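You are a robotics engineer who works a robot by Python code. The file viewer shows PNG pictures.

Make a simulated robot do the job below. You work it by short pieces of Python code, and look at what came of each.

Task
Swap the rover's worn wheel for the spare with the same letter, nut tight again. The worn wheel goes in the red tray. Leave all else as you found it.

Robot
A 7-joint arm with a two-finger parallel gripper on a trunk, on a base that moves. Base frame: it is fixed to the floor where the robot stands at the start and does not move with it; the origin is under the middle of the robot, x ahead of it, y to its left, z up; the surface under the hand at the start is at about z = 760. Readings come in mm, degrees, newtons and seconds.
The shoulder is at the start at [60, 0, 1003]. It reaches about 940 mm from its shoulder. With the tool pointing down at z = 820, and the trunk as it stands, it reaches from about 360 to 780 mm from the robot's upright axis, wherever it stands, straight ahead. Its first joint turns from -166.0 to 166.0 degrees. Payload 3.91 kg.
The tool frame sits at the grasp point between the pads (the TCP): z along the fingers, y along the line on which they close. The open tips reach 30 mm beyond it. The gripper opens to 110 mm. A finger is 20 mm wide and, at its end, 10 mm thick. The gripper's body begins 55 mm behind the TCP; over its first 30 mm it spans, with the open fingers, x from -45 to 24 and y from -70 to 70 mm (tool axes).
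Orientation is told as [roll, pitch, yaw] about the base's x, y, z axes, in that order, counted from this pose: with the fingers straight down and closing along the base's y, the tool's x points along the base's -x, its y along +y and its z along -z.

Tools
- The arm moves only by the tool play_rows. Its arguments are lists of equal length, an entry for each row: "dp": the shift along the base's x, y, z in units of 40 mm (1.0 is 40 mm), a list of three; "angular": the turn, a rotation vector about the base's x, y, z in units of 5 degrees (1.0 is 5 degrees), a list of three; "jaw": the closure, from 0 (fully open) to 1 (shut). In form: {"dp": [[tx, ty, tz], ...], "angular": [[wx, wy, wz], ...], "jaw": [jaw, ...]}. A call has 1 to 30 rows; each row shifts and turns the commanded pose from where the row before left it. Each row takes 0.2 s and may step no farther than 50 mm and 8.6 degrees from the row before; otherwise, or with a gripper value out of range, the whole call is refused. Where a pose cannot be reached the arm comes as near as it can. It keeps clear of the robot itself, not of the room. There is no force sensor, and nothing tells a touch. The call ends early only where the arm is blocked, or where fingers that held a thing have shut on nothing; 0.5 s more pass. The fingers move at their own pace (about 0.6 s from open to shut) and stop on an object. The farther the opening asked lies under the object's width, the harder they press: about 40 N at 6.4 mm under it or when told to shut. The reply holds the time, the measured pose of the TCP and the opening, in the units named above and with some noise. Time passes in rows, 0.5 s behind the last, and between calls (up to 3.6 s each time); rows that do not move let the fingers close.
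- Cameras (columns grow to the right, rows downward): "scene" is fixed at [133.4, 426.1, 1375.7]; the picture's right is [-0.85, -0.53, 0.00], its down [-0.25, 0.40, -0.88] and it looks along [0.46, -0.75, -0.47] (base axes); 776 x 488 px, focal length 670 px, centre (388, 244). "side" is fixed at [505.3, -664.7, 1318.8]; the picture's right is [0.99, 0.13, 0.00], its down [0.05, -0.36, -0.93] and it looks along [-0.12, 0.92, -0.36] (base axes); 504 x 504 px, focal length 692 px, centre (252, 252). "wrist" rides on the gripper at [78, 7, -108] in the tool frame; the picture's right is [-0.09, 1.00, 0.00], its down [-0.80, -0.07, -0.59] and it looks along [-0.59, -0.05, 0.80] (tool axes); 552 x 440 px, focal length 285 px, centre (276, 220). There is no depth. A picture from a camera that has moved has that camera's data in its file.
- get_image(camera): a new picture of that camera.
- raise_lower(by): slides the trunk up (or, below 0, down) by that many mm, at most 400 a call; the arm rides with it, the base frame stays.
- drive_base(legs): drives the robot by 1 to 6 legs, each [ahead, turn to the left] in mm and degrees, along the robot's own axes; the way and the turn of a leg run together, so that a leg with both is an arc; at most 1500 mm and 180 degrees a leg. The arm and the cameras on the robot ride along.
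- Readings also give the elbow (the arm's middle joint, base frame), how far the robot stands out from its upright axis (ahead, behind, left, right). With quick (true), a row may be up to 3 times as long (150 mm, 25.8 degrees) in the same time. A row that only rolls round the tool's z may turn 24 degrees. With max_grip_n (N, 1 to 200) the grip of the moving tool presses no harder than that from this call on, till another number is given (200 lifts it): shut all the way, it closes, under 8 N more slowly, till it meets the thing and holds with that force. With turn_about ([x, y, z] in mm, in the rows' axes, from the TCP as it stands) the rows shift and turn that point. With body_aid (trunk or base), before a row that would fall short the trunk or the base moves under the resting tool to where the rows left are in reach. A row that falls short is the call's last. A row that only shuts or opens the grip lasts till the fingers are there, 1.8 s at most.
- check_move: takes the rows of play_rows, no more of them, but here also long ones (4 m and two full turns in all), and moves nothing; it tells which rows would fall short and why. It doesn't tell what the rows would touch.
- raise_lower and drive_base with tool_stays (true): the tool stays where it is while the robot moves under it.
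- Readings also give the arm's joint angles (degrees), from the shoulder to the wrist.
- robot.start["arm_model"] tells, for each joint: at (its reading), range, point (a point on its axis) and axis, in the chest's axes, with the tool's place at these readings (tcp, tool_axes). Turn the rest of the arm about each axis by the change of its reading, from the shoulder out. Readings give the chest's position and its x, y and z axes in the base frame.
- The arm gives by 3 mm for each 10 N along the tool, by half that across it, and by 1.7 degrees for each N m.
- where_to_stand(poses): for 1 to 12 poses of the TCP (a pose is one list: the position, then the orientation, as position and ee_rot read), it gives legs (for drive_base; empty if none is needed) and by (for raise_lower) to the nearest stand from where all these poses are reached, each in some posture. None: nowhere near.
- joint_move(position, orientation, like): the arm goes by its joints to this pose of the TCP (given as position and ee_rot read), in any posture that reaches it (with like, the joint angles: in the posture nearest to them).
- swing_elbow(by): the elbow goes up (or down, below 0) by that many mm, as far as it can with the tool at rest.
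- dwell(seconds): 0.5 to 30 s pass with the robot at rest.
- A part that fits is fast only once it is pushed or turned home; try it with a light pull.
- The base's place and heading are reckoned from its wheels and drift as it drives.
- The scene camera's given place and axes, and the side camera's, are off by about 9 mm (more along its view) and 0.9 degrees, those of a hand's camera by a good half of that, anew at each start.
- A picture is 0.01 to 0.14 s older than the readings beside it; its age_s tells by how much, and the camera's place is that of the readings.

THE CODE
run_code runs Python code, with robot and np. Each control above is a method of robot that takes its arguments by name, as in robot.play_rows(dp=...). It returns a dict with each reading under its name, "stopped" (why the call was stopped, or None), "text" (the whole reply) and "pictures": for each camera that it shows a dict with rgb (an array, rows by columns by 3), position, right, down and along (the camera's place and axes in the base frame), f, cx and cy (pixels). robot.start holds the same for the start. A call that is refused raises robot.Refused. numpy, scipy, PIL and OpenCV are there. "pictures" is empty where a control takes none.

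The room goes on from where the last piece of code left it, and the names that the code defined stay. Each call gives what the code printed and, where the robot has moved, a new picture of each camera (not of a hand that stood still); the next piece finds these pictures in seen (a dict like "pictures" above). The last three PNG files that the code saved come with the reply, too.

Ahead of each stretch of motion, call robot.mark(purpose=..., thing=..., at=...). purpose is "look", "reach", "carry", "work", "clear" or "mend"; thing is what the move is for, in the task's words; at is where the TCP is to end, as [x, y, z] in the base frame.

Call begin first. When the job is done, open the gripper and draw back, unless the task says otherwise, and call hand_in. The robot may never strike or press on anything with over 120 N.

Request:
begin()

```text
The code runs in /workdir/runs/start0.
time_s: 0.0
position: [338.6, -234.2, 1121.6]
ee_rot: [0.0, 0.0, 0.0]
grip_width: 110.0
joint angles: [0.1, -4.1, -37.7, 108.7, -2.6, 74.6, -37.1]
elbow: [61.9, -22.3, 1384.1]
trunk travel left (down, up): [-448.0, 162.0]
robot x, y, heading: [-0.5, -1.4, 0.0]
stands out: [393.0, 250.0, 258.0, 304.0]
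chest position: [-0.9, 0.5, 1003.6]
chest axes: [[1.0, 0.0, 0.0], [0.0, 1.0, 0.0], [0.0, 0.0, 1.0]]
at 0 s; pictures: scene, wrist, side
```

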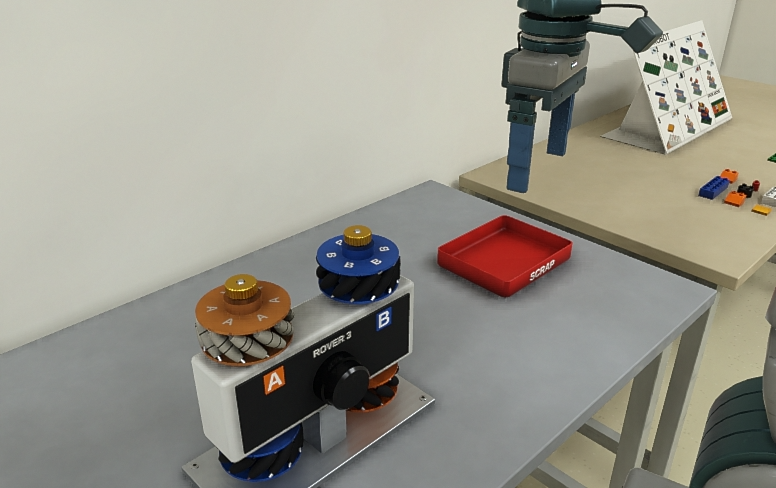

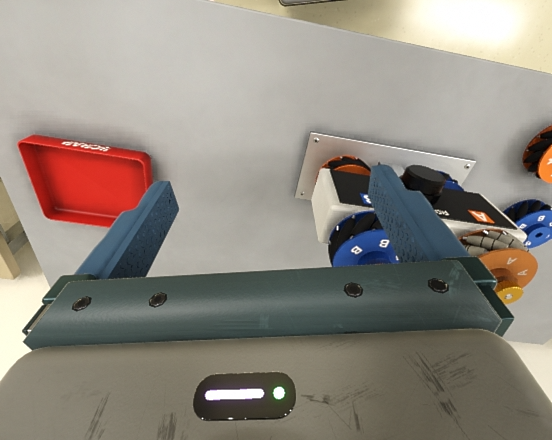

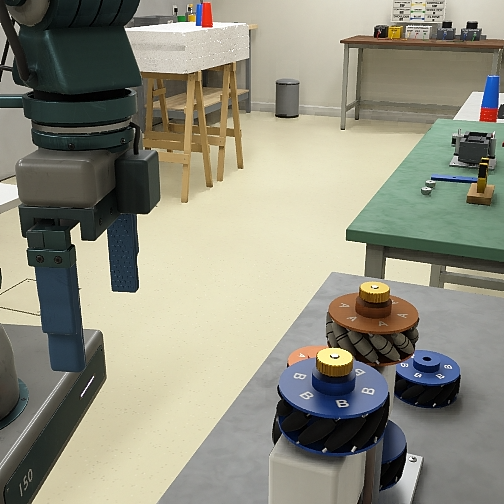

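```python
from PIL import Image
import json
S=robot.start
print({k:v for k,v in S.items() if k not in('pictures','text')})
for c,p in S['pictures'].items():
    print(c,{k:(v if k!='rgb' else v.shape) for k,v in p.items()})
def crop(p,box,s,name):
    im=Image.fromarray(np.asarray(p['rgb']).astype('uint8')).crop(box)
    im=im.resize((im.width*s,im.height*s),Image.LANCZOS); im.save(name)
P=S['pictures']
crop(P['scene'],(170,200,450,488),4,'a.png')
crop(P['side'],(250,260,504,504),4,'b.png')
crop(P['wrist'],(280,100,552,320),4,'c.png')
```

```text
{'stopped': None, 'time_s': 0.0, 'position': [338.6, -234.2, 1121.6], 'ee_rot': [0.0, 0.0, 0.0], 'grip_width': 110.0, 'joint angles': [0.1, -4.1, -37.7, 108.7, -2.6, 74.6, -37.1], 'elbow': [61.9, -22.3, 1384.1], 'trunk travel left (down, up)': [-448.0, 162.0], 'robot x, y, heading': [-0.5, -1.4, 0.0], 'stands out': [393.0, 250.0, 258.0, 304.0], 'chest position': [-0.9, 0.5, 1003.6], 'chest axes': [[1.0, 0.0, 0.0], [0.0, 1.0, 0.0], [0.0, 0.0, 1.0]], 'arm_model': {'at': [0.14, -4.06, -37.75, 108.68, -2.58, 74.55, -37.13], 'range': [[-164.0, 164.0], [-84.0, 118.0], [-147.0, 147.0], [2.0, 147.0], [-164.0, 164.0], [-115.0, 115.0], [-172.0, 172.0]], 'point': [[60.0, 0.0, -159.9], [60.0, 0.0, 0.1], [51.9, 0.0, 113.8], [62.8, -23.2, 381.2], [155.9, -95.8, 387.8], [338.7, -234.2, 324.4], [338.8, -234.2, 254.4]], 'axis': [[0.0, 0.0, -1.0], [0.0025, 1.0, 0.0], [-0.0709, 0.0002, 0.9975], [0.6126, 0.7892, 0.0434], [0.7684, -0.5818, -0.2665], [0.6037, 0.7972, 0.0001], [0.0, 0.0001, -1.0]], 'slides': [False, False, False, False, False, False, False], 'tcp': [338.8, -234.2, 119.4], 'tool_axes': [[-1.0, 0.0001, 0.0], [0.0001, 1.0, 0.0001], [0.0, 0.0001, -1.0]]}}
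scene {'position': array([ 133.4,  426.1, 1375.7]), 'right': array([-0.8509, -0.5254,  0.    ]), 'down': array([-0.2491,  0.4034, -0.8805]), 'along': array([ 0.4626, -0.7492, -0.4741]), 'f': 670.4, 'cx': 388.0, 'cy': 244.0, 'age_s': 0.103, 'rgb': (488, 776, 3)}
wrist {'position': array([ 260.9, -227.3, 1229.6]), 'right': array([ 8.770e-02,  9.961e-01, -5.000e-04]), 'down': array([ 0.801 , -0.0703,  0.5945]), 'along': array([ 0.5922, -0.0526, -0.8041]), 'f': 285.0, 'cx': 276.0, 'cy': 220.0, 'age_s': 0.114, 'rgb': (440, 552, 3)}
side {'position': array([ 505.3, -664.7, 1318.8]), 'right': array([0.9921, 0.1255, 0.    ]), 'down': array([ 0.0458, -0.3619, -0.9311]), 'along': array([-0.1169,  0.9237, -0.3648]), 'f': 692.4, 'cx': 252.0, 'cy': 252.0, 'age_s': 0.107, 'rgb': (504, 504, 3)}
at 0 s; pictures: a.png, b.png, c.png
```

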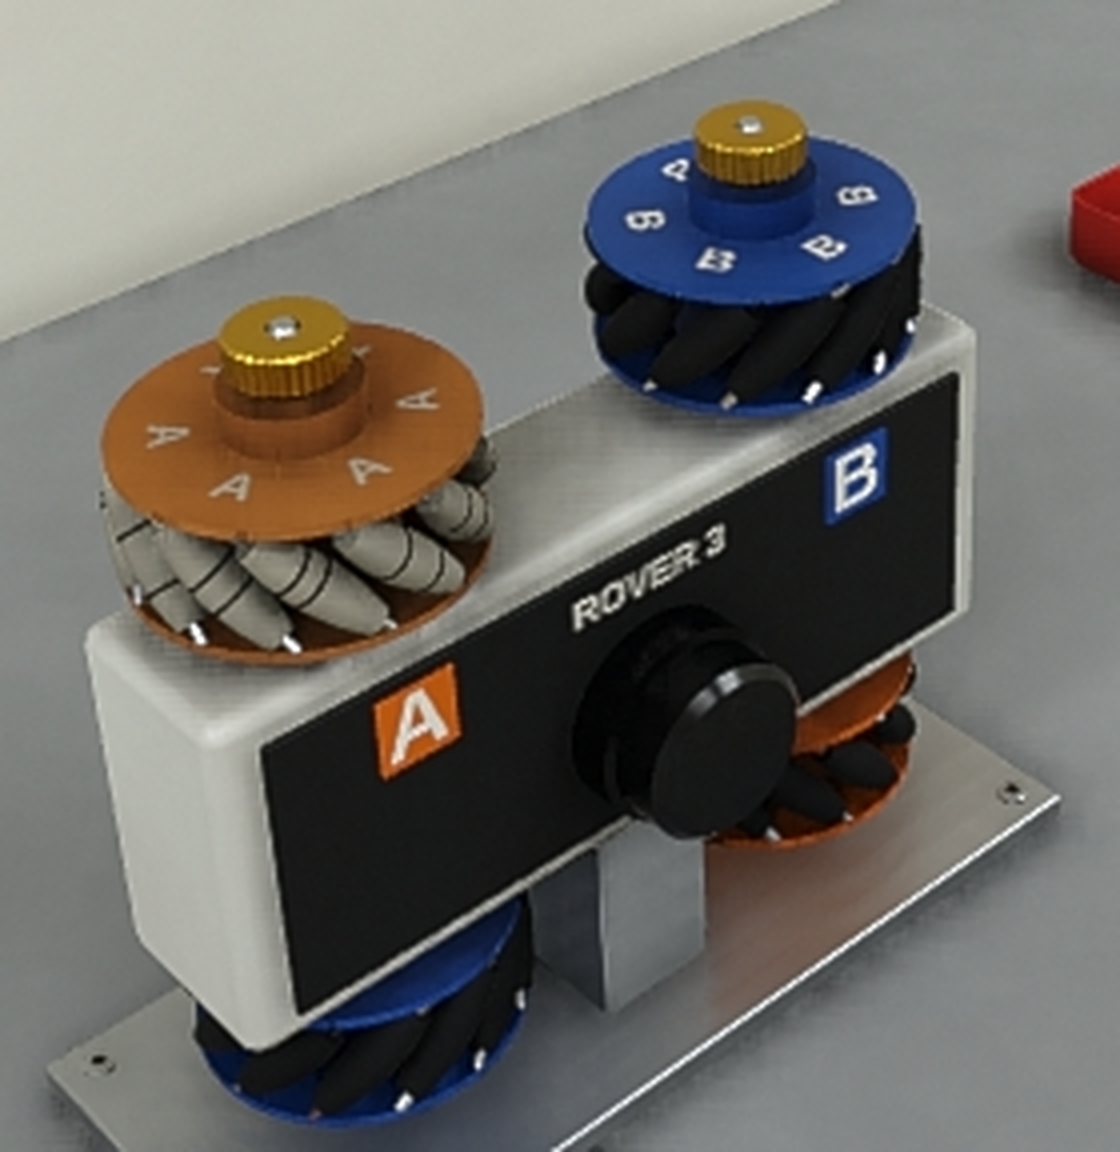

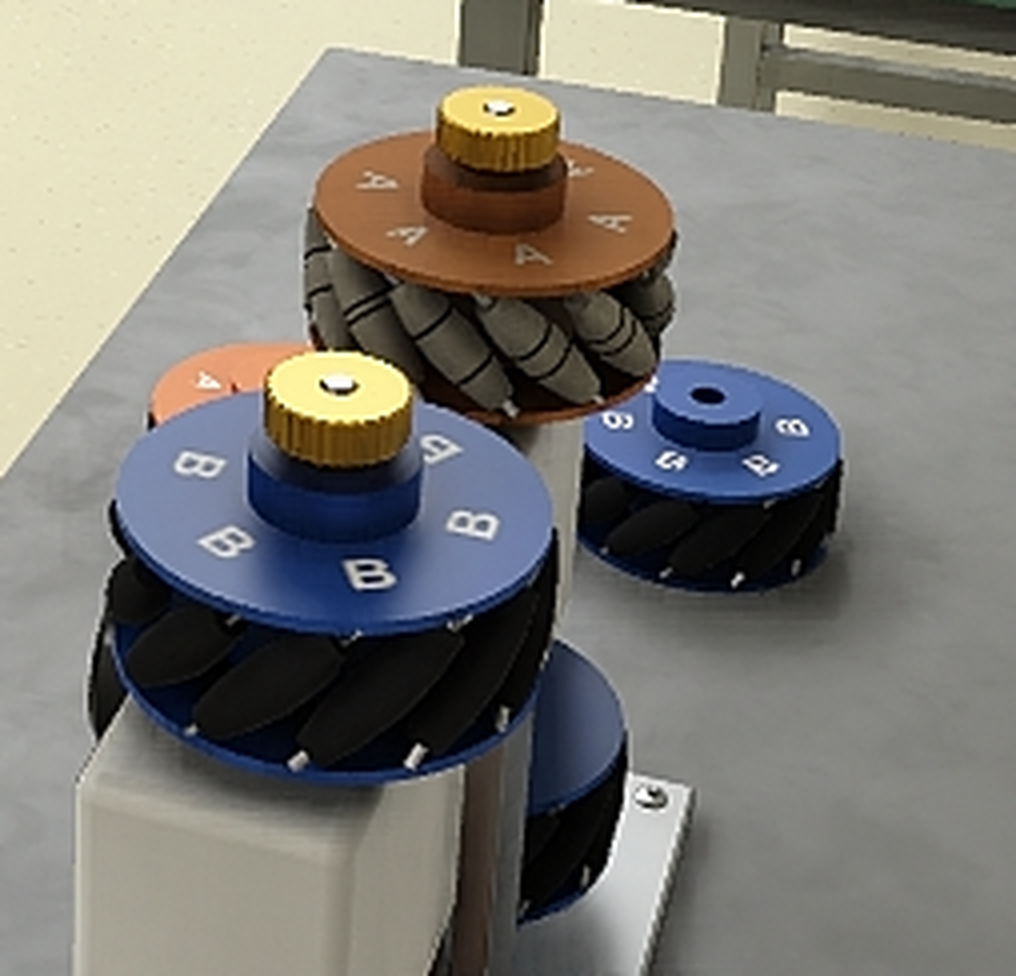

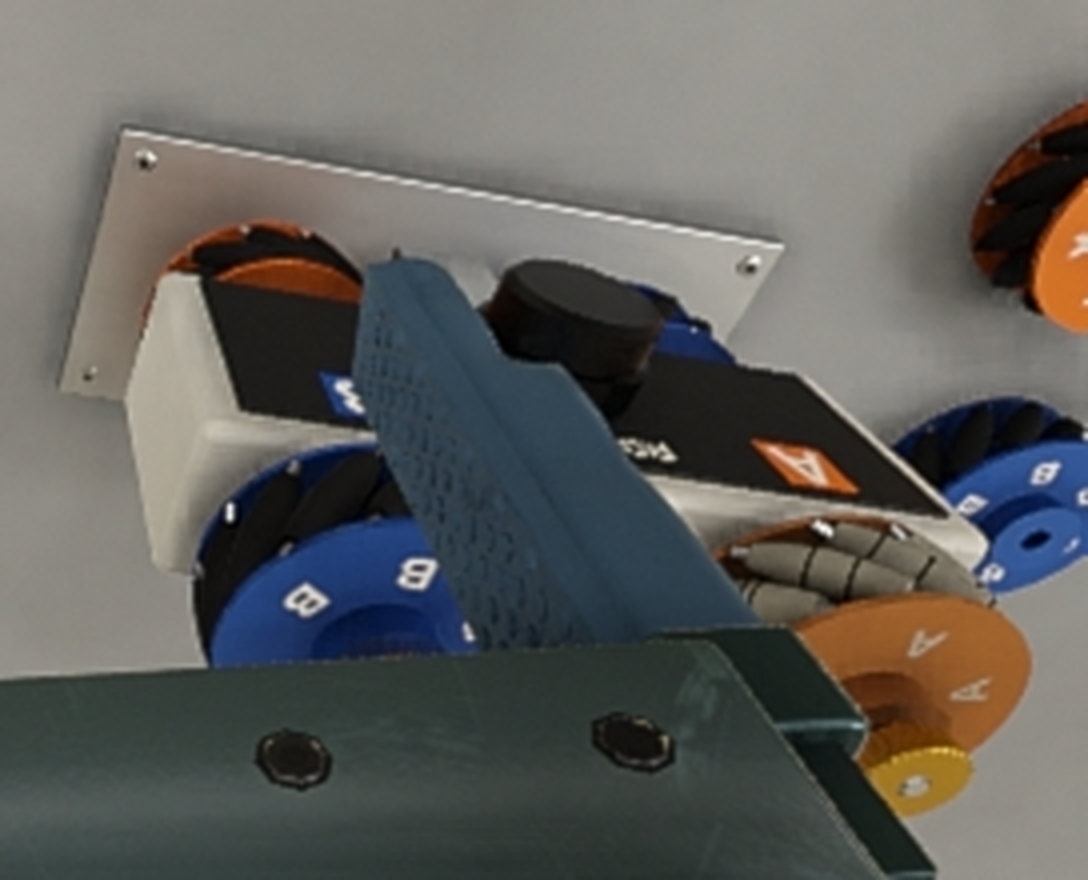

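```python
def ray(p,u,v):
    d=np.array(p['along'])+(u-p['cx'])/p['f']*np.array(p['right'])+(v-p['cy'])/p['f']*np.array(p['down'])
    return np.array(p['position'],float),d/np.linalg.norm(d)
def tri(obs):
    A=np.zeros((3,3));b=np.zeros(3);rs=[ray(*o) for o in obs]
    for o,d in rs:
        M=np.eye(3)-np.outer(d,d);A+=M;b+=M@o
    X=np.linalg.solve(A,b)
    return X.round(1),[round(float(np.linalg.norm(np.cross(X-o,d))),1) for o,d in rs]
def onz(p,u,v,z):
    o,d=ray(p,u,v);return (o+d*(z-o[2])/d[2]).round(1)
def proj(p,X):
    r=np.array(X,float)-p['position'];z=r@p['along']
    return np.stack([p['cx']+p['f']*(r@p['right'])/z,p['cy']+p['f']*(r@p['down'])/z],-1)
sc,si,wr=P['scene'],P['side'],P['wrist']
print('nutA',tri([(sc,240.75,281.75),(si,374.5,286.5)]),tri([(sc,240.75,281.75),(si,374.5,286.5),(wr,508.75,296.75)]))
print('nutB',tri([(sc,357.25,231),(si,334.75,355.75)]))
print('spB',tri([(si,426.5,358.75),(wr,538.75,235)]))
print('screw1',tri([(sc,170+1011/4,200+793/4),(wr,280+145/4,100+160/4)]))
print('tray',[onz(sc,u,v,790) for u,v in[(438,250),(505,215),(572,241),(508,281)]])
print('tray',[onz(wr,u,v,790) for u,v in[(17,140),(150,157),(47,217)]])
crop(P['scene'],(420,0,700,310),4,'a.png')
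crop(P['side'],(0,130,200,390),4,'b.png')
crop(P['wrist'],(0,100,280,320),4,'c.png')
```

```text
nutA (array([ 554.3,   15.8, 1021.5]), [5.9, 5.9]) (array([ 553. ,   16.8, 1020. ]), [7.7, 4.2, 3.6])
nutB (array([ 515.9, -137.2, 1022.3]), [6.7, 6.7])
spB (array([646.5, 237.6, 810.6]), [1.7, 1.7])
screw1 (array([ 444.8, -176.1,  777.9]), [6.8, 6.8])
tray [array([ 615.7, -527.6,  790. ]), array([ 569.8, -726.9,  790. ]), array([ 420.1, -689.1,  790. ]), array([ 465.7, -493.8,  790. ])]
tray [array([ 391.2, -652.2,  790. ]), array([ 437.8, -451.7,  790. ]), array([ 539.5, -689.8,  790. ])]
at 0 s; pictures: a.png, b.png, c.png
```

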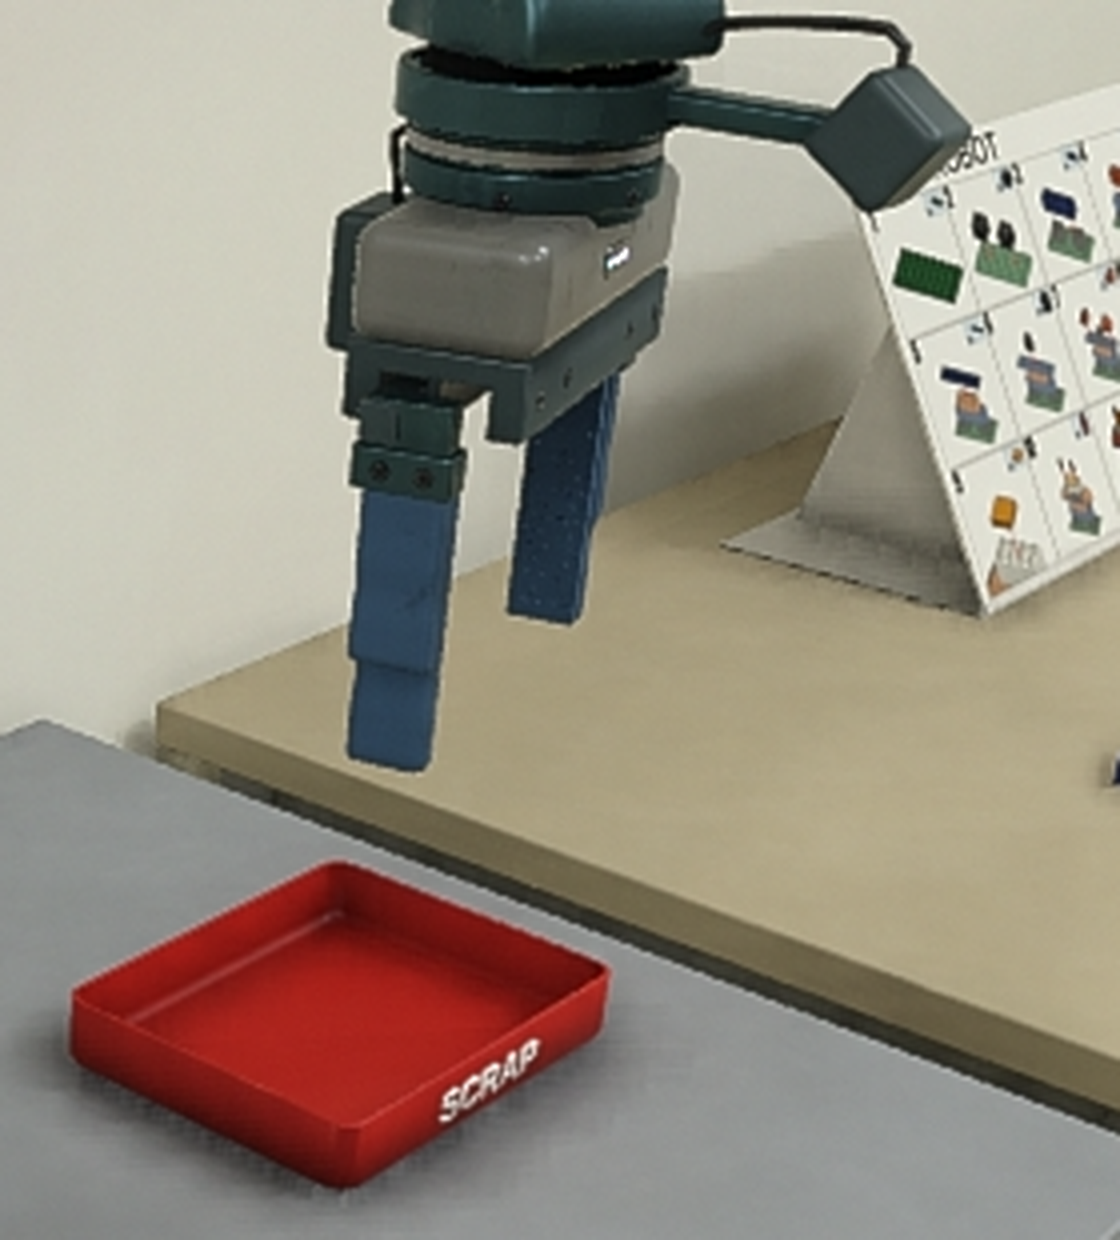

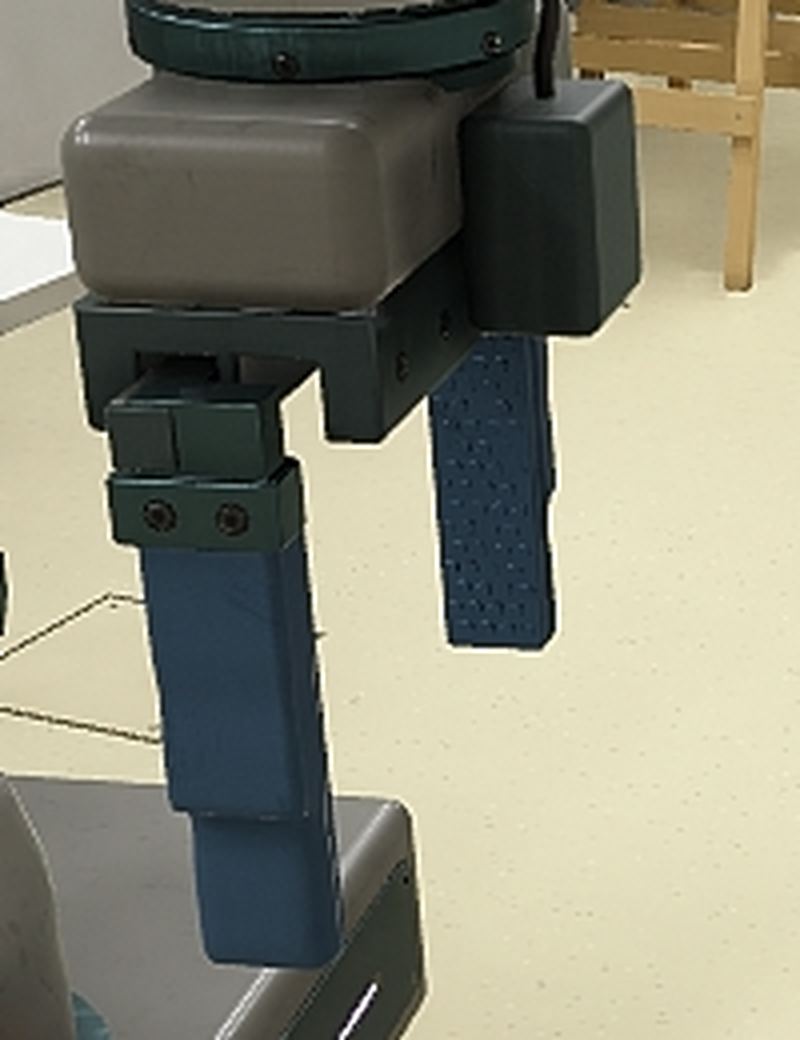

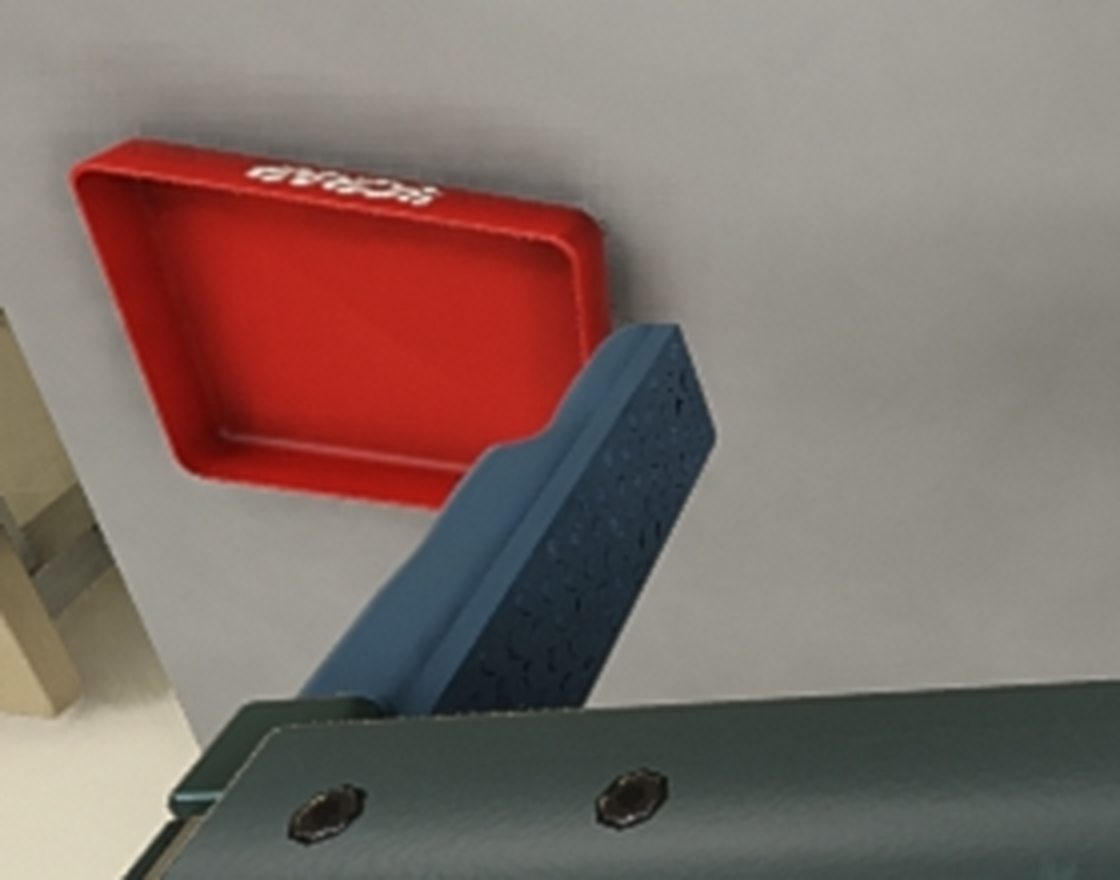

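```python
from scipy.spatial.transform import Rotation as Rot
from PIL import ImageDraw
R0=np.diag([-1.,1,-1])
def Rtool(e): return Rot.from_euler('xyz',e,degrees=True).as_matrix()@R0
def tips(w):
    return np.array([[x,s*(w/2+t),30] for s in(-1,1) for t in(0,10) for x in(10,-10)],float)
def view(p,box,s,name,pts=(),lines=(),grid=True):
    im=Image.fromarray(np.asarray(p['rgb']).astype('uint8')).crop(box)
    im=im.resize((im.width*s,im.height*s),Image.BICUBIC);d=ImageDraw.Draw(im)
    f=lambda q:((q[0]-box[0])*s,(q[1]-box[1])*s)
    for q in pts:
        x,y=f(q);d.ellipse([x-3,y-3,x+3,y+3],outline=(255,0,255))
    for L in lines: d.line([f(q) for q in L],fill=(0,255,0),width=1)
    if grid:
        for u in range((box[0]//10+1)*10,box[2],10):
            x=(u-box[0])*s;d.line([x,0,x,8],fill=(255,255,0));d.text((x-8,9),str(u),fill=(255,0,0))
        for v in range((box[1]//10+1)*10,box[3],10):
            y=(v-box[1])*s;d.line([0,y,8,y],fill=(255,255,0));d.text((9,y-5),str(v),fill=(255,0,0))
    im.save(name);return im
W=tips(110)@Rtool(S['ee_rot']).T+S['position']
for c in P: print(c,proj(P[c],W).round(1).tolist())
view(sc,(490,120,590,210),10,'a.png',proj(sc,W))
view(si,(30,270,150,390),8,'b.png',proj(si,W))
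view(wr,(140,150,410,230),5,'c.png',proj(wr,W))
```

```text
scene [[572.8, 167.3], [555.7, 163.9], [575.6, 164.6], [558.7, 161.2], [538.1, 201.9], [519.5, 197.6], [534.5, 205.4], [515.8, 201.0]]
wrist [[173.2, 176.7], [183.6, 207.2], [155.2, 178.1], [166.8, 208.5], [379.5, 160.1], [374.9, 193.0], [399.0, 158.6], [393.0, 191.7]]
side [[54.9, 355.9], [84.6, 357.8], [48.8, 363.7], [79.1, 365.8], [108.5, 286.8], [132.9, 288.1], [112.4, 281.8], [136.4, 283.0]]
at 0 s; pictures: a.png, b.png, c.png
```

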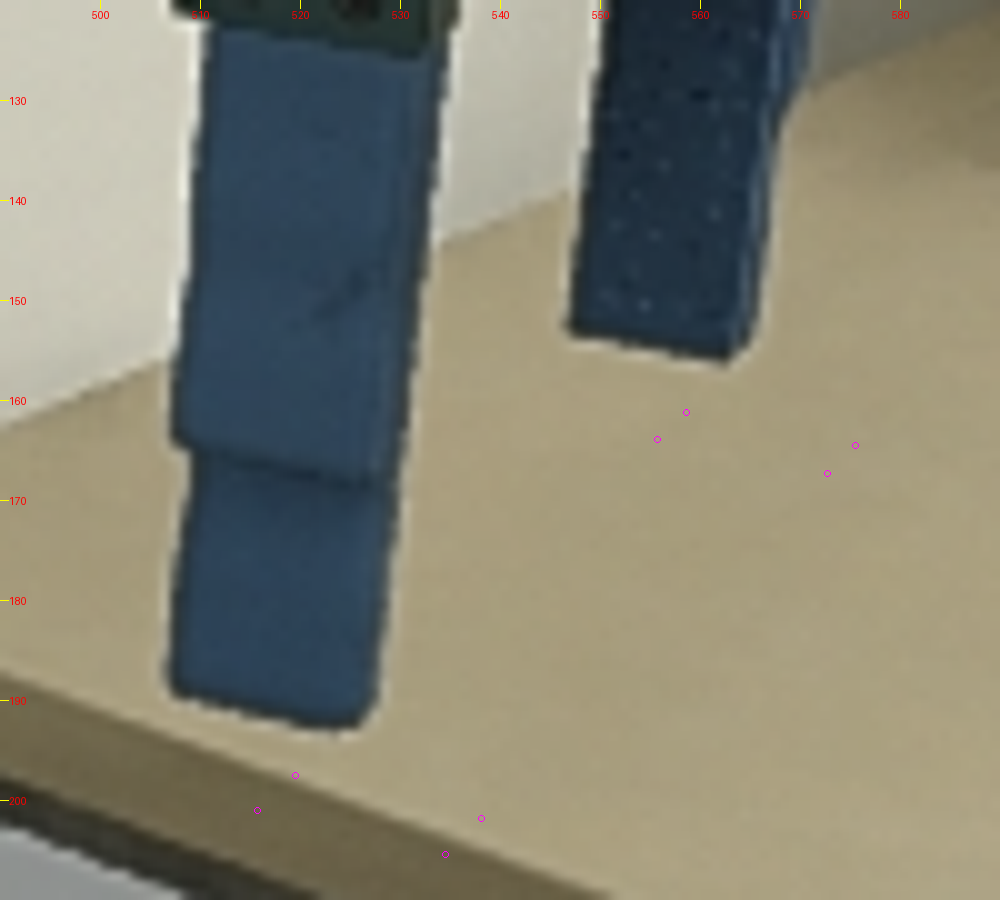

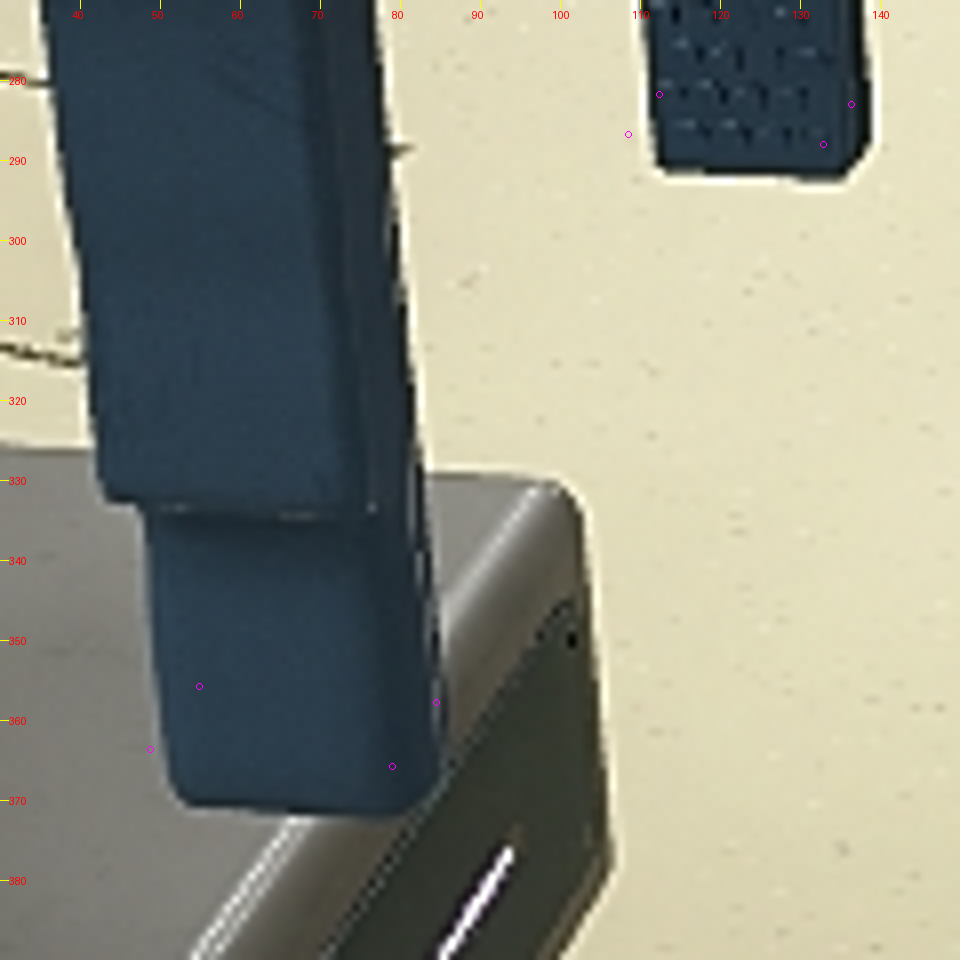

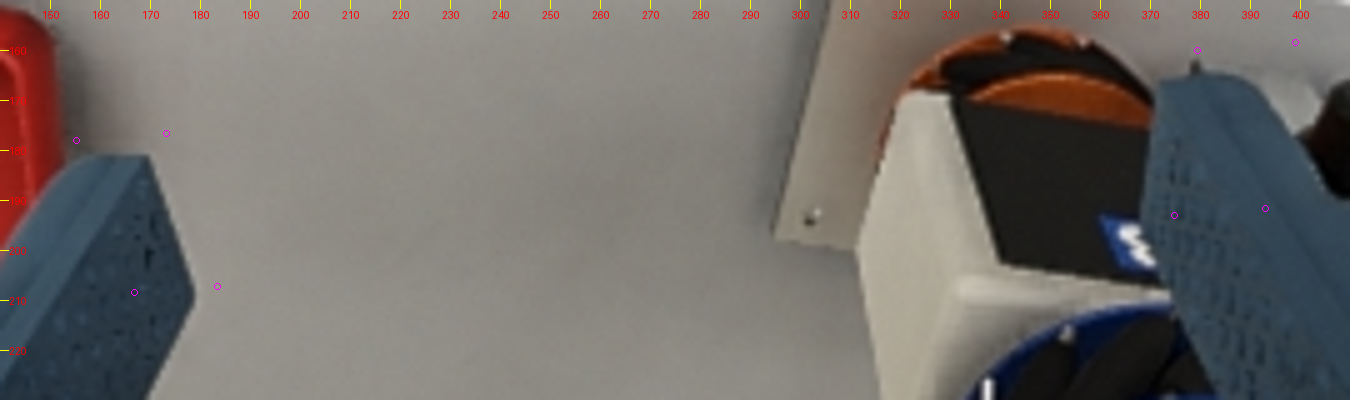

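```python
from scipy.optimize import least_squares
CAMS=['scene','side','wrist']
corr={c:np.zeros(6) for c in CAMS}
def fix(c,p,k=None):
    k=corr[c] if k is None else k
    M=np.stack([p['right'],p['down'],p['along']],1)
    U,_,Vt=np.linalg.svd(M);M=U@Vt
    M2=M@Rot.from_rotvec(np.radians(k[:3])).as_matrix()
    q=dict(p);q['position']=np.array(p['position'])+M@k[3:];q['right'],q['down'],q['along']=M2.T
    return q
OBS=[] # (cam,pic,name or xyz,u,v,sigma)
def ob(c,p,n,u,v,s=0.7): OBS.append((c,p,n,u,v,s))
for i,uv in {0:(563.2,156.6),1:(546.4,153.4),6:(525,193.8),7:(506.3,189.4)}.items(): ob('scene',sc,W[i],*uv,0.8)
for i,uv in {2:(51.2,370.6),3:(81,372.4),4:(111.8,291.7),5:(135.8,292.9)}.items(): ob('side',si,W[i],*uv,1.2)
for i,uv in {0:(169.5,181),1:(179.2,209),4:(371.3,166),5:(368,195.5)}.items(): ob('wrist',wr,W[i],*uv,1.5)
for n,d in {'nutA':dict(scene=(240.75,281.75),side=(374.5,286.5),wrist=(508.75,296.75)),
 'nutB':dict(scene=(357.25,231),side=(334.75,355.75)),'spB':dict(side=(426.5,358.75),wrist=(538.75,235)),
 's1':dict(scene=(422.75,398.25),wrist=(316.25,140)),'c1':dict(scene=(435,399.25),wrist=(311,132)),
 's3':dict(scene=(194.75,465.75),side=(412.5,458.75)),'c3':dict(scene=(182,467.5),side=(423,456.5)),
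 'labA':dict(scene=(274.25,380.5),wrist=(481.25,216.75)),
 't1':dict(scene=(507.5,282),wrist=(141.5,160.75)),'t2':dict(scene=(572,242),wrist=(19,143)),'t3':dict(scene=(505,215.5),wrist=(46.75,218))}.items():
    for c,uv in d.items(): ob(c,P[c],n,*uv,1.2 if n[0]=='t' else .7)
SAMEZ=[['nutA','nutB'],['s1','s3'],['c1','c3'],['t1','t2','t3']]
PT={}
def bundle(verbose=True):
    names=sorted({o[2] for o in OBS if isinstance(o[2],str)})
    x0=np.concatenate([corr[c] for c in CAMS]+[tri([(fix(o[0],o[1]),o[3],o[4]) for o in OBS if isinstance(o[2],str) and o[2]==n])[0] for n in names])
    def res(x):
        K={c:x[6*i:6*i+6] for i,c in enumerate(CAMS)};X={n:x[18+3*i:21+3*i] for i,n in enumerate(names)};r=[]
        for c,p,n,u,v,s in OBS: r+=list((proj(fix(c,p,K[c]),X[n] if isinstance(n,str) else n)-[u,v])/s)
        for c in CAMS: r+=list(K[c]/(np.array([.6,.6,.6,5,5,8])*(.6 if c=='wrist' else 1)))
        for g in SAMEZ:
            g=[n for n in g if n in X]
            r+=[(X[n][2]-X[g[0]][2])/.5 for n in g[1:]]
        return np.array(r)
    s=least_squares(res,x0,loss='soft_l1',f_scale=2);x=s.x;sd=np.sqrt(np.diag(np.linalg.pinv(s.jac.T@s.jac)))
    for i,c in enumerate(CAMS): corr[c]=x[6*i:6*i+6];print(c,corr[c].round(2),sd[6*i:6*i+6].round(2))
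    for i,n in enumerate(names): PT[n]=x[18+3*i:21+3*i];print(n,PT[n].round(1),sd[18+3*i:21+3*i].round(1))
    r=res(x)
    if verbose: print([(o[0],o[2] if isinstance(o[2],str) else 'tool',(r[2*i:2*i+2]*o[5]).round(1).tolist()) for i,o in enumerate(OBS) if np.abs(r[2*i:2*i+2]*o[5]).max()>1])
bundle()
```

```text
scene [-0.61  0.46  0.21  3.32  3.91 -2.93] [0.26 0.24 0.21 2.85 3.08 5.29]
side [ 0.1  -0.11  0.02 -1.82 -2.55  4.68] [0.25 0.26 0.31 2.59 2.63 3.56]
wrist [ 0.12  0.03 -0.21  3.17 -1.33 -3.08] [0.25 0.25 0.2  0.9  0.88 1.05]
c1 [ 424.2 -181.2  767.2] [1.7 1.7 3. ]
c3 [623.1  74.5 767.2] [2.9 2.9 3. ]
labA [504.4  31.7 919. ] [1.8 2.1 2. ]
nutA [ 545.8   20.5 1018.8] [1.7 2.  1.2]
nutB [ 506.6 -130.  1018.7] [1.4 1.5 1.2]
s1 [ 437.9 -172.7  769.2] [1.8 1.7 3. ]
s3 [609.9  66.2 769.2] [2.8 2.9 3. ]
spB [641.  241.1 812.7] [3.6 5.9 4. ]
t1 [ 439.9 -463.6  793.2] [3.2 5.1 5.7]
t2 [ 393.2 -648.   793.2] [3.  7.5 5.7]
t3 [ 538.  -686.4  793.2] [4.7 8.1 5.8]
[('wrist', 'tool', [0.1, -1.2]), ('wrist', 'tool', [-0.5, 1.3])]
at 0 s; pictures: none, as the robot has not moved
```

```python
def circ(c,r,z,n=72):
    t=np.linspace(0,2*np.pi,n+1);return np.stack([c[0]+r*np.cos(t),c[1]+r*np.sin(t),z+0*t],1)
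def avg(c,n=6):
    ps=[robot.get_image(camera=c)['pictures'][c] for _ in range(n)]
    q=dict(ps[0]);q['rgb']=np.mean([np.asarray(p['rgb'],float) for p in ps],0)
    for k in('position','right','down','along'): q[k]=np.mean([p[k] for p in ps],0)
    return q
A=PT['nutA']
prof=[(16,1017),(16,1005),(18.5,1003),(18.5,991),(48,991),(48,951)]
f1,f2=fix('scene',sc),fix('side',si)
view(f1,(185,265,305,375),9,'a.png',lines=[proj(f1,circ(A,r,z)) for r,z in prof])
view(f2,(315,270,430,375),9,'b.png',lines=[proj(f2,circ(A,r,z)) for r,z in prof])
view(f2,(270,335,470,465),6,'c.png',lines=[proj(f2,circ(PT['nutB'],r,z)) for r,z in prof]+[proj(f2,circ(PT['spB'],r,z-1003+PT['spB'][2])) for r,z in prof[2:]])
```

```text
at 0 s; pictures: a.png, b.png, c.png
```

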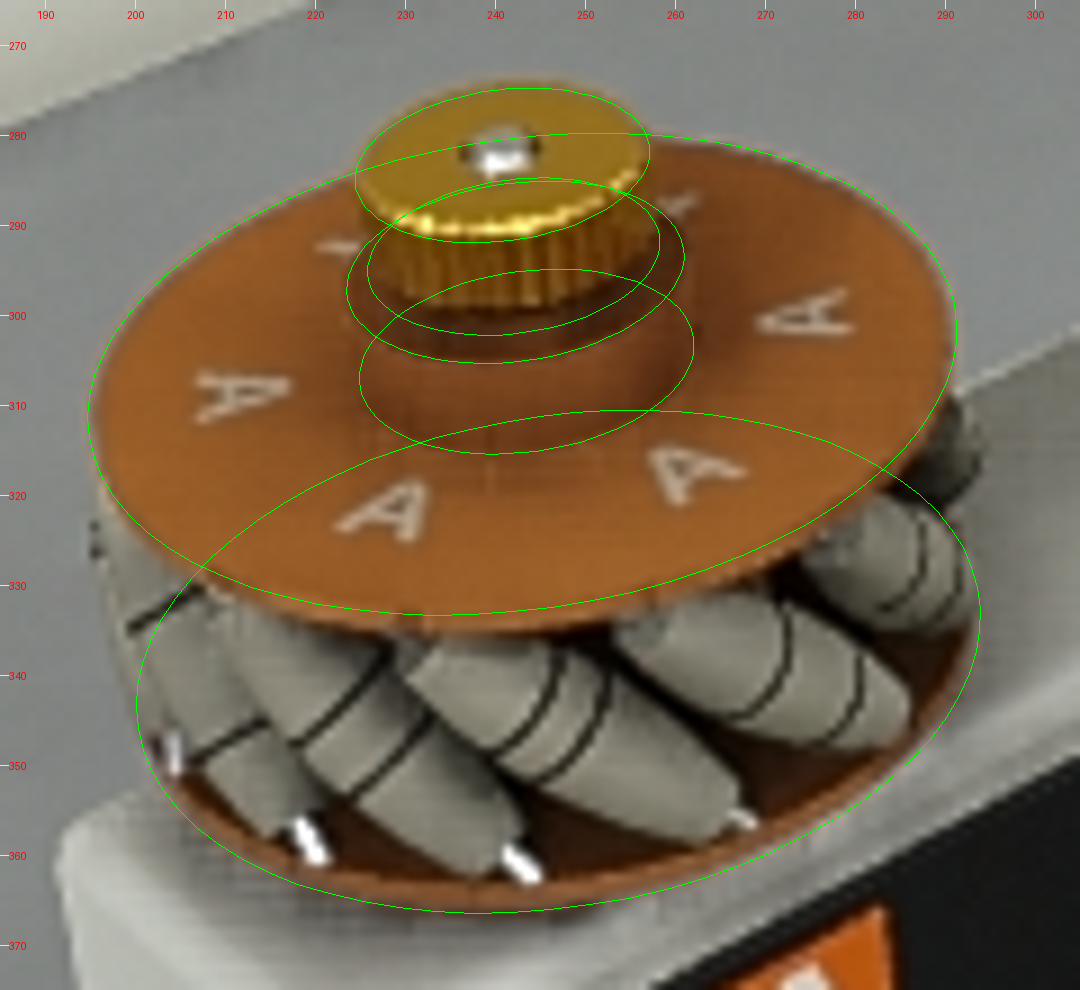

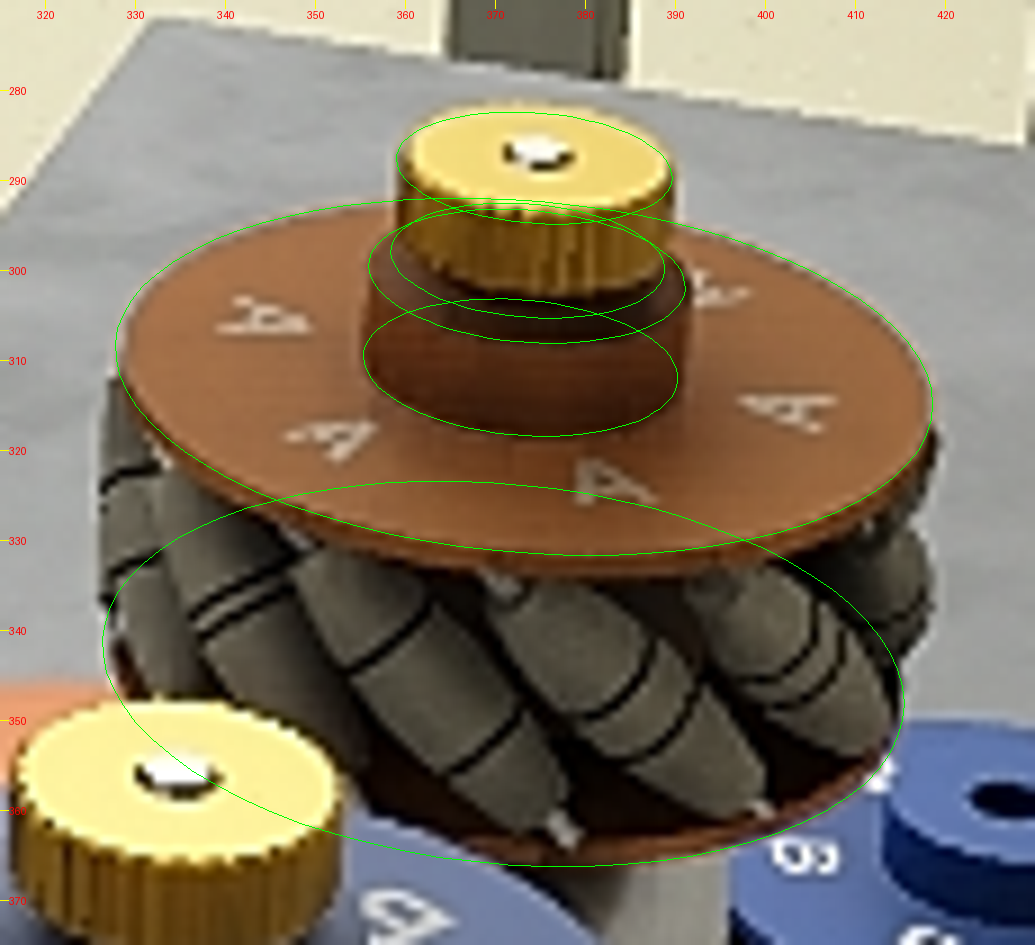

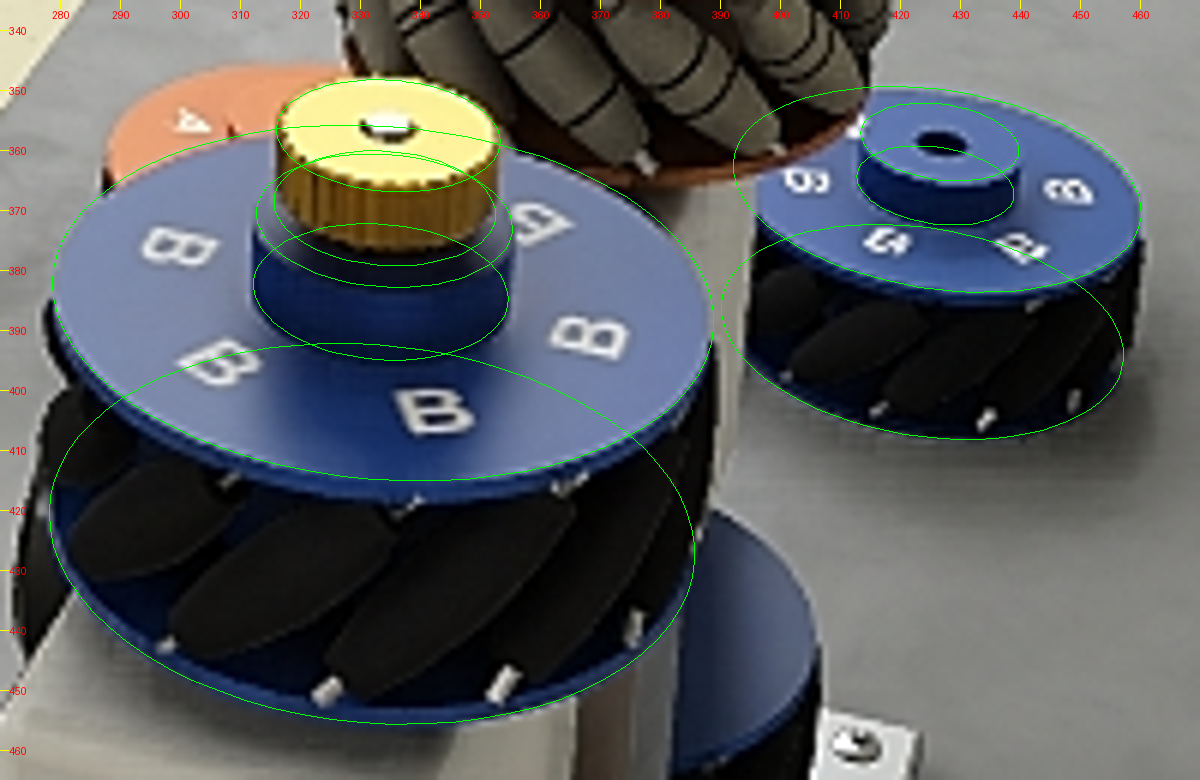

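```python
print('spA',onz(f2,321,361,800.5))
tray=(PT['t1']+PT['t3'])/2;print('tray',tray)
cmd={'p':np.array(S['position'],float),'yaw':0.,'jaw':0.}
J=lambda w:float(np.clip(1-w/110,0,1))
LOG=[]
def show(r):
    print({k:r.get(k) for k in('stopped','time_s','position','ee_rot','grip_width','joint angles','chest position')})
def plan(pts,yaw=None,w=None,step=38,astep=8.3,nmin=3,wspan=(0,1),yspan=(0,1),blend=30):
    """smooth path through pts (corners rounded), eased at both ends"""
    Q=[cmd['p']]+[np.array(p,float) for p in pts];path=[Q[0]]
    for i in range(1,len(Q)-1):
        a,b,c=Q[i-1],Q[i],Q[i+1];la,lc=np.linalg.norm(b-a),np.linalg.norm(c-b)
        p0=b+(a-b)/la*min(blend,la/2);p1=b+(c-b)/lc*min(blend,lc/2)
        path+=[(1-t)**2*p0+2*t*(1-t)*b+t*t*p1 for t in np.linspace(0,1,10)]
    path=np.array(path+[Q[-1]]);s=np.r_[0,np.cumsum(np.linalg.norm(np.diff(path,axis=0),axis=1)+1e-9)]
    yaw=cmd['yaw'] if yaw is None else yaw;jaw=cmd['jaw'] if w is None else J(w)
    for n in range(nmin,200):
        v=np.minimum(1,np.minimum(np.arange(n)+.7,np.arange(n)[::-1]+.5)/2.5);u=np.r_[0,np.cumsum(v)]/v.sum()
        X=np.stack([np.interp(u*s[-1],s,path[:,k]) for k in range(3)],1)
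        Y=cmd['yaw']+(yaw-cmd['yaw'])*np.clip((u-yspan[0])/(yspan[1]-yspan[0]),0,1)
        if np.linalg.norm(np.diff(X,axis=0),axis=1).max()<=step and np.abs(np.diff(Y)).max()<=astep: break
    G=cmd['jaw']+(jaw-cmd['jaw'])*np.clip((u-wspan[0])/(wspan[1]-wspan[0]),0,1)
    return [(X[i+1]-X[i],Y[i+1]-Y[i],G[i+1]) for i in range(n)]
def args(rows): return dict(dp=[(np.array(r[0],float)/40).tolist() for r in rows],angular=[[0,0,float(r[1])/5] for r in rows],jaw=[float(np.clip(r[2],0,1)) for r in rows])
def play(rows,**kw):
    for i in range(0,len(rows),30):
        part=rows[i:i+30];r=robot.play_rows(**args(part),**kw)
        cmd['p']=cmd['p']+sum(np.array(q[0],float) for q in part);cmd['yaw']+=sum(q[1] for q in part);cmd['jaw']=part[-1][2]
        LOG.append((dict(cmd),r));show(r);print('  cmd',cmd['p'].round(1),round(cmd['yaw'],1))
        if r['stopped']: print(r['text']);break
    return r
rows=plan([[A[0],A[1],1070]],yaw=-160,w=60);print(len(rows))
print(robot.check_move(**args(rows))['text'])
print(robot.check_move(**args([(np.array([A[0],A[1],1036])-cmd['p'],-160,0),([0,0,0],160,0),([0,0,0],160,0),([0,0,0],5,0),([0,0,0],5,0),([0,0,0],5,0)]))['text'])
print(robot.where_to_stand(poses=[[A[0],A[1],1036,0,0,0],[A[0],A[1],1130,0,0,0],[tray[0],tray[1],835,0,0,-30],[490,255,832,0,0,0]])['text'])
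```

```text
spA [489.6 236.1 800.5]
tray [ 488.93712624 -575.0258265   793.23768855]
22
every row is in reach
every row is in reach
legs: [[0.0, -45.0], [106.1, 0.0], [0.0, 45.0]]
by: 0.0
at 0 s; pictures: scene, wrist, side
```

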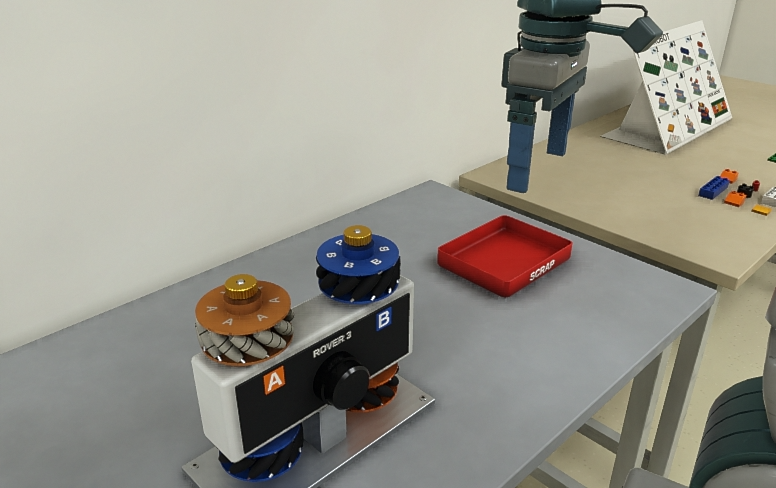

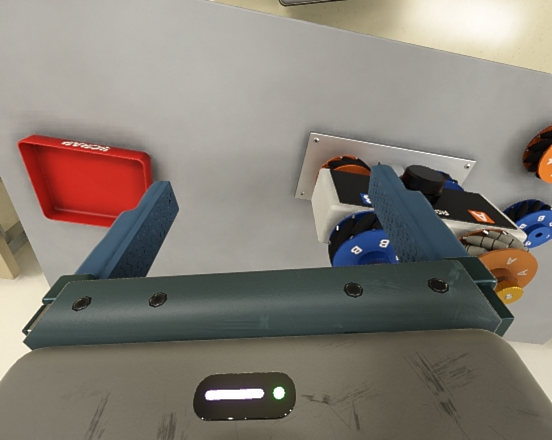

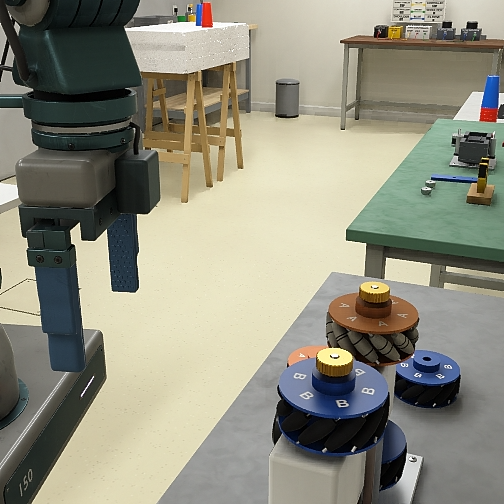

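```python
robot.mark(purpose='reach',thing='nut of the worn wheel',at=[float(A[0]),float(A[1]),1036.])
r=play(rows)
```

```text
{'stopped': None, 'time_s': 5.2, 'position': [546.5, 20.5, 1071.8], 'ee_rot': [0.1, 0.0, -160.1], 'grip_width': 59.0, 'joint angles': [-21.2, 17.8, -23.7, 92.6, 7.5, 71.3, 156.0], 'chest position': [-0.9, 0.6, 1003.6]}
  cmd [ 545.8   20.5 1070. ] -160.0
at 5 s; pictures: scene, wrist, side
```

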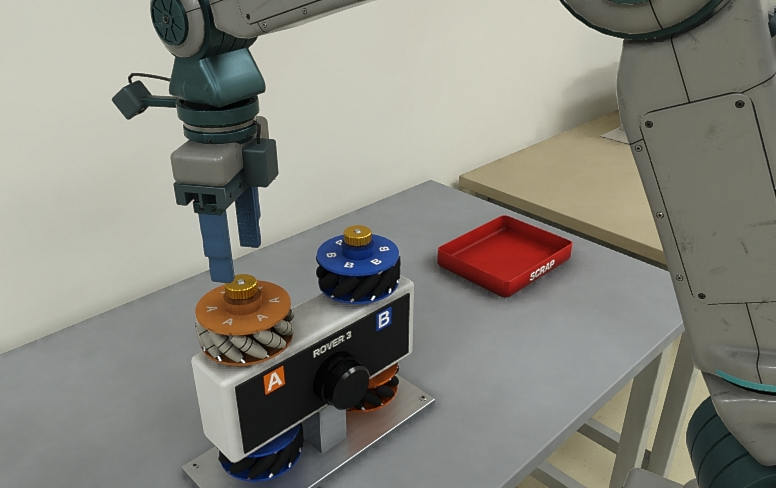

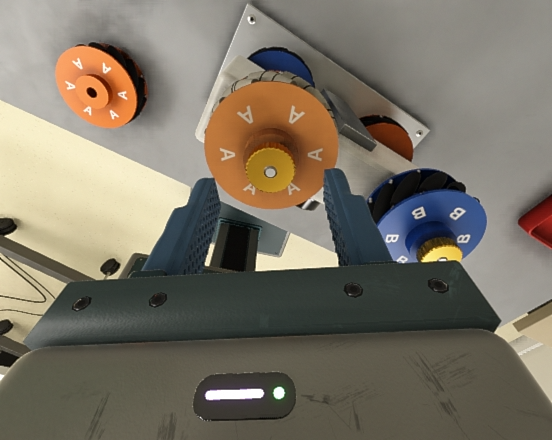

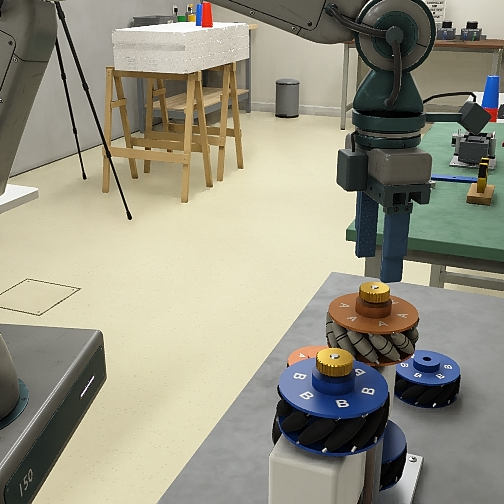

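```python
g=robot.get_image(camera='wrist');print({k:v for k,v in g.items() if k!='pictures'})
P1={c:avg(c,3) for c in CAMS}
print(P1['wrist']['position'],seen['wrist']['position'],np.array(r['position'])+Rtool(r['ee_rot'])@[77.7,6.9,-108])
W1=tips(r['grip_width'])@Rtool(r['ee_rot']).T+r['position']
prof=[(16,1018.5),(16,1007.5),(19,1003),(19,991),(48,991),(48,951)]
F={c:fix(c,P1[c]) for c in CAMS}
view(F['scene'],(190,220,290,320),10,'a.png',proj(F['scene'],W1))
view(F['side'],(335,230,425,320),10,'b.png',proj(F['side'],W1))
view(F['wrist'],(185,70,355,220),7,'c.png',list(proj(F['wrist'],W1))+[proj(F['wrist'],A)],lines=[proj(F['wrist'],circ(A,r_,z)) for r_,z in prof])
for c in CAMS: print(c,proj(F[c],W1).round(1).tolist())
```

```text
{'stopped': None, 'text': 'taken', 'taken': ''}
[ 623.    41.7 1179.7] [ 623.    41.7 1179.7] [ 621.84484279   40.6367529  1179.81187827]
scene [[215.6, 276.0], [235.6, 278.2], [211.1, 281.6], [231.3, 283.8], [239.7, 246.1], [258.3, 248.0], [243.4, 241.4], [261.9, 243.3]]
side [[374.8, 256.1], [357.4, 257.6], [371.3, 252.8], [354.1, 254.3], [396.9, 277.0], [378.3, 278.7], [401.0, 280.9], [382.2, 282.6]]
wrist [[217.4, 178.4], [224.4, 208.4], [199.5, 179.8], [207.7, 209.6], [325.2, 170.4], [324.6, 201.6], [343.9, 169.0], [342.0, 200.4]]
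at 5 s; pictures: a.png, b.png, c.png
```

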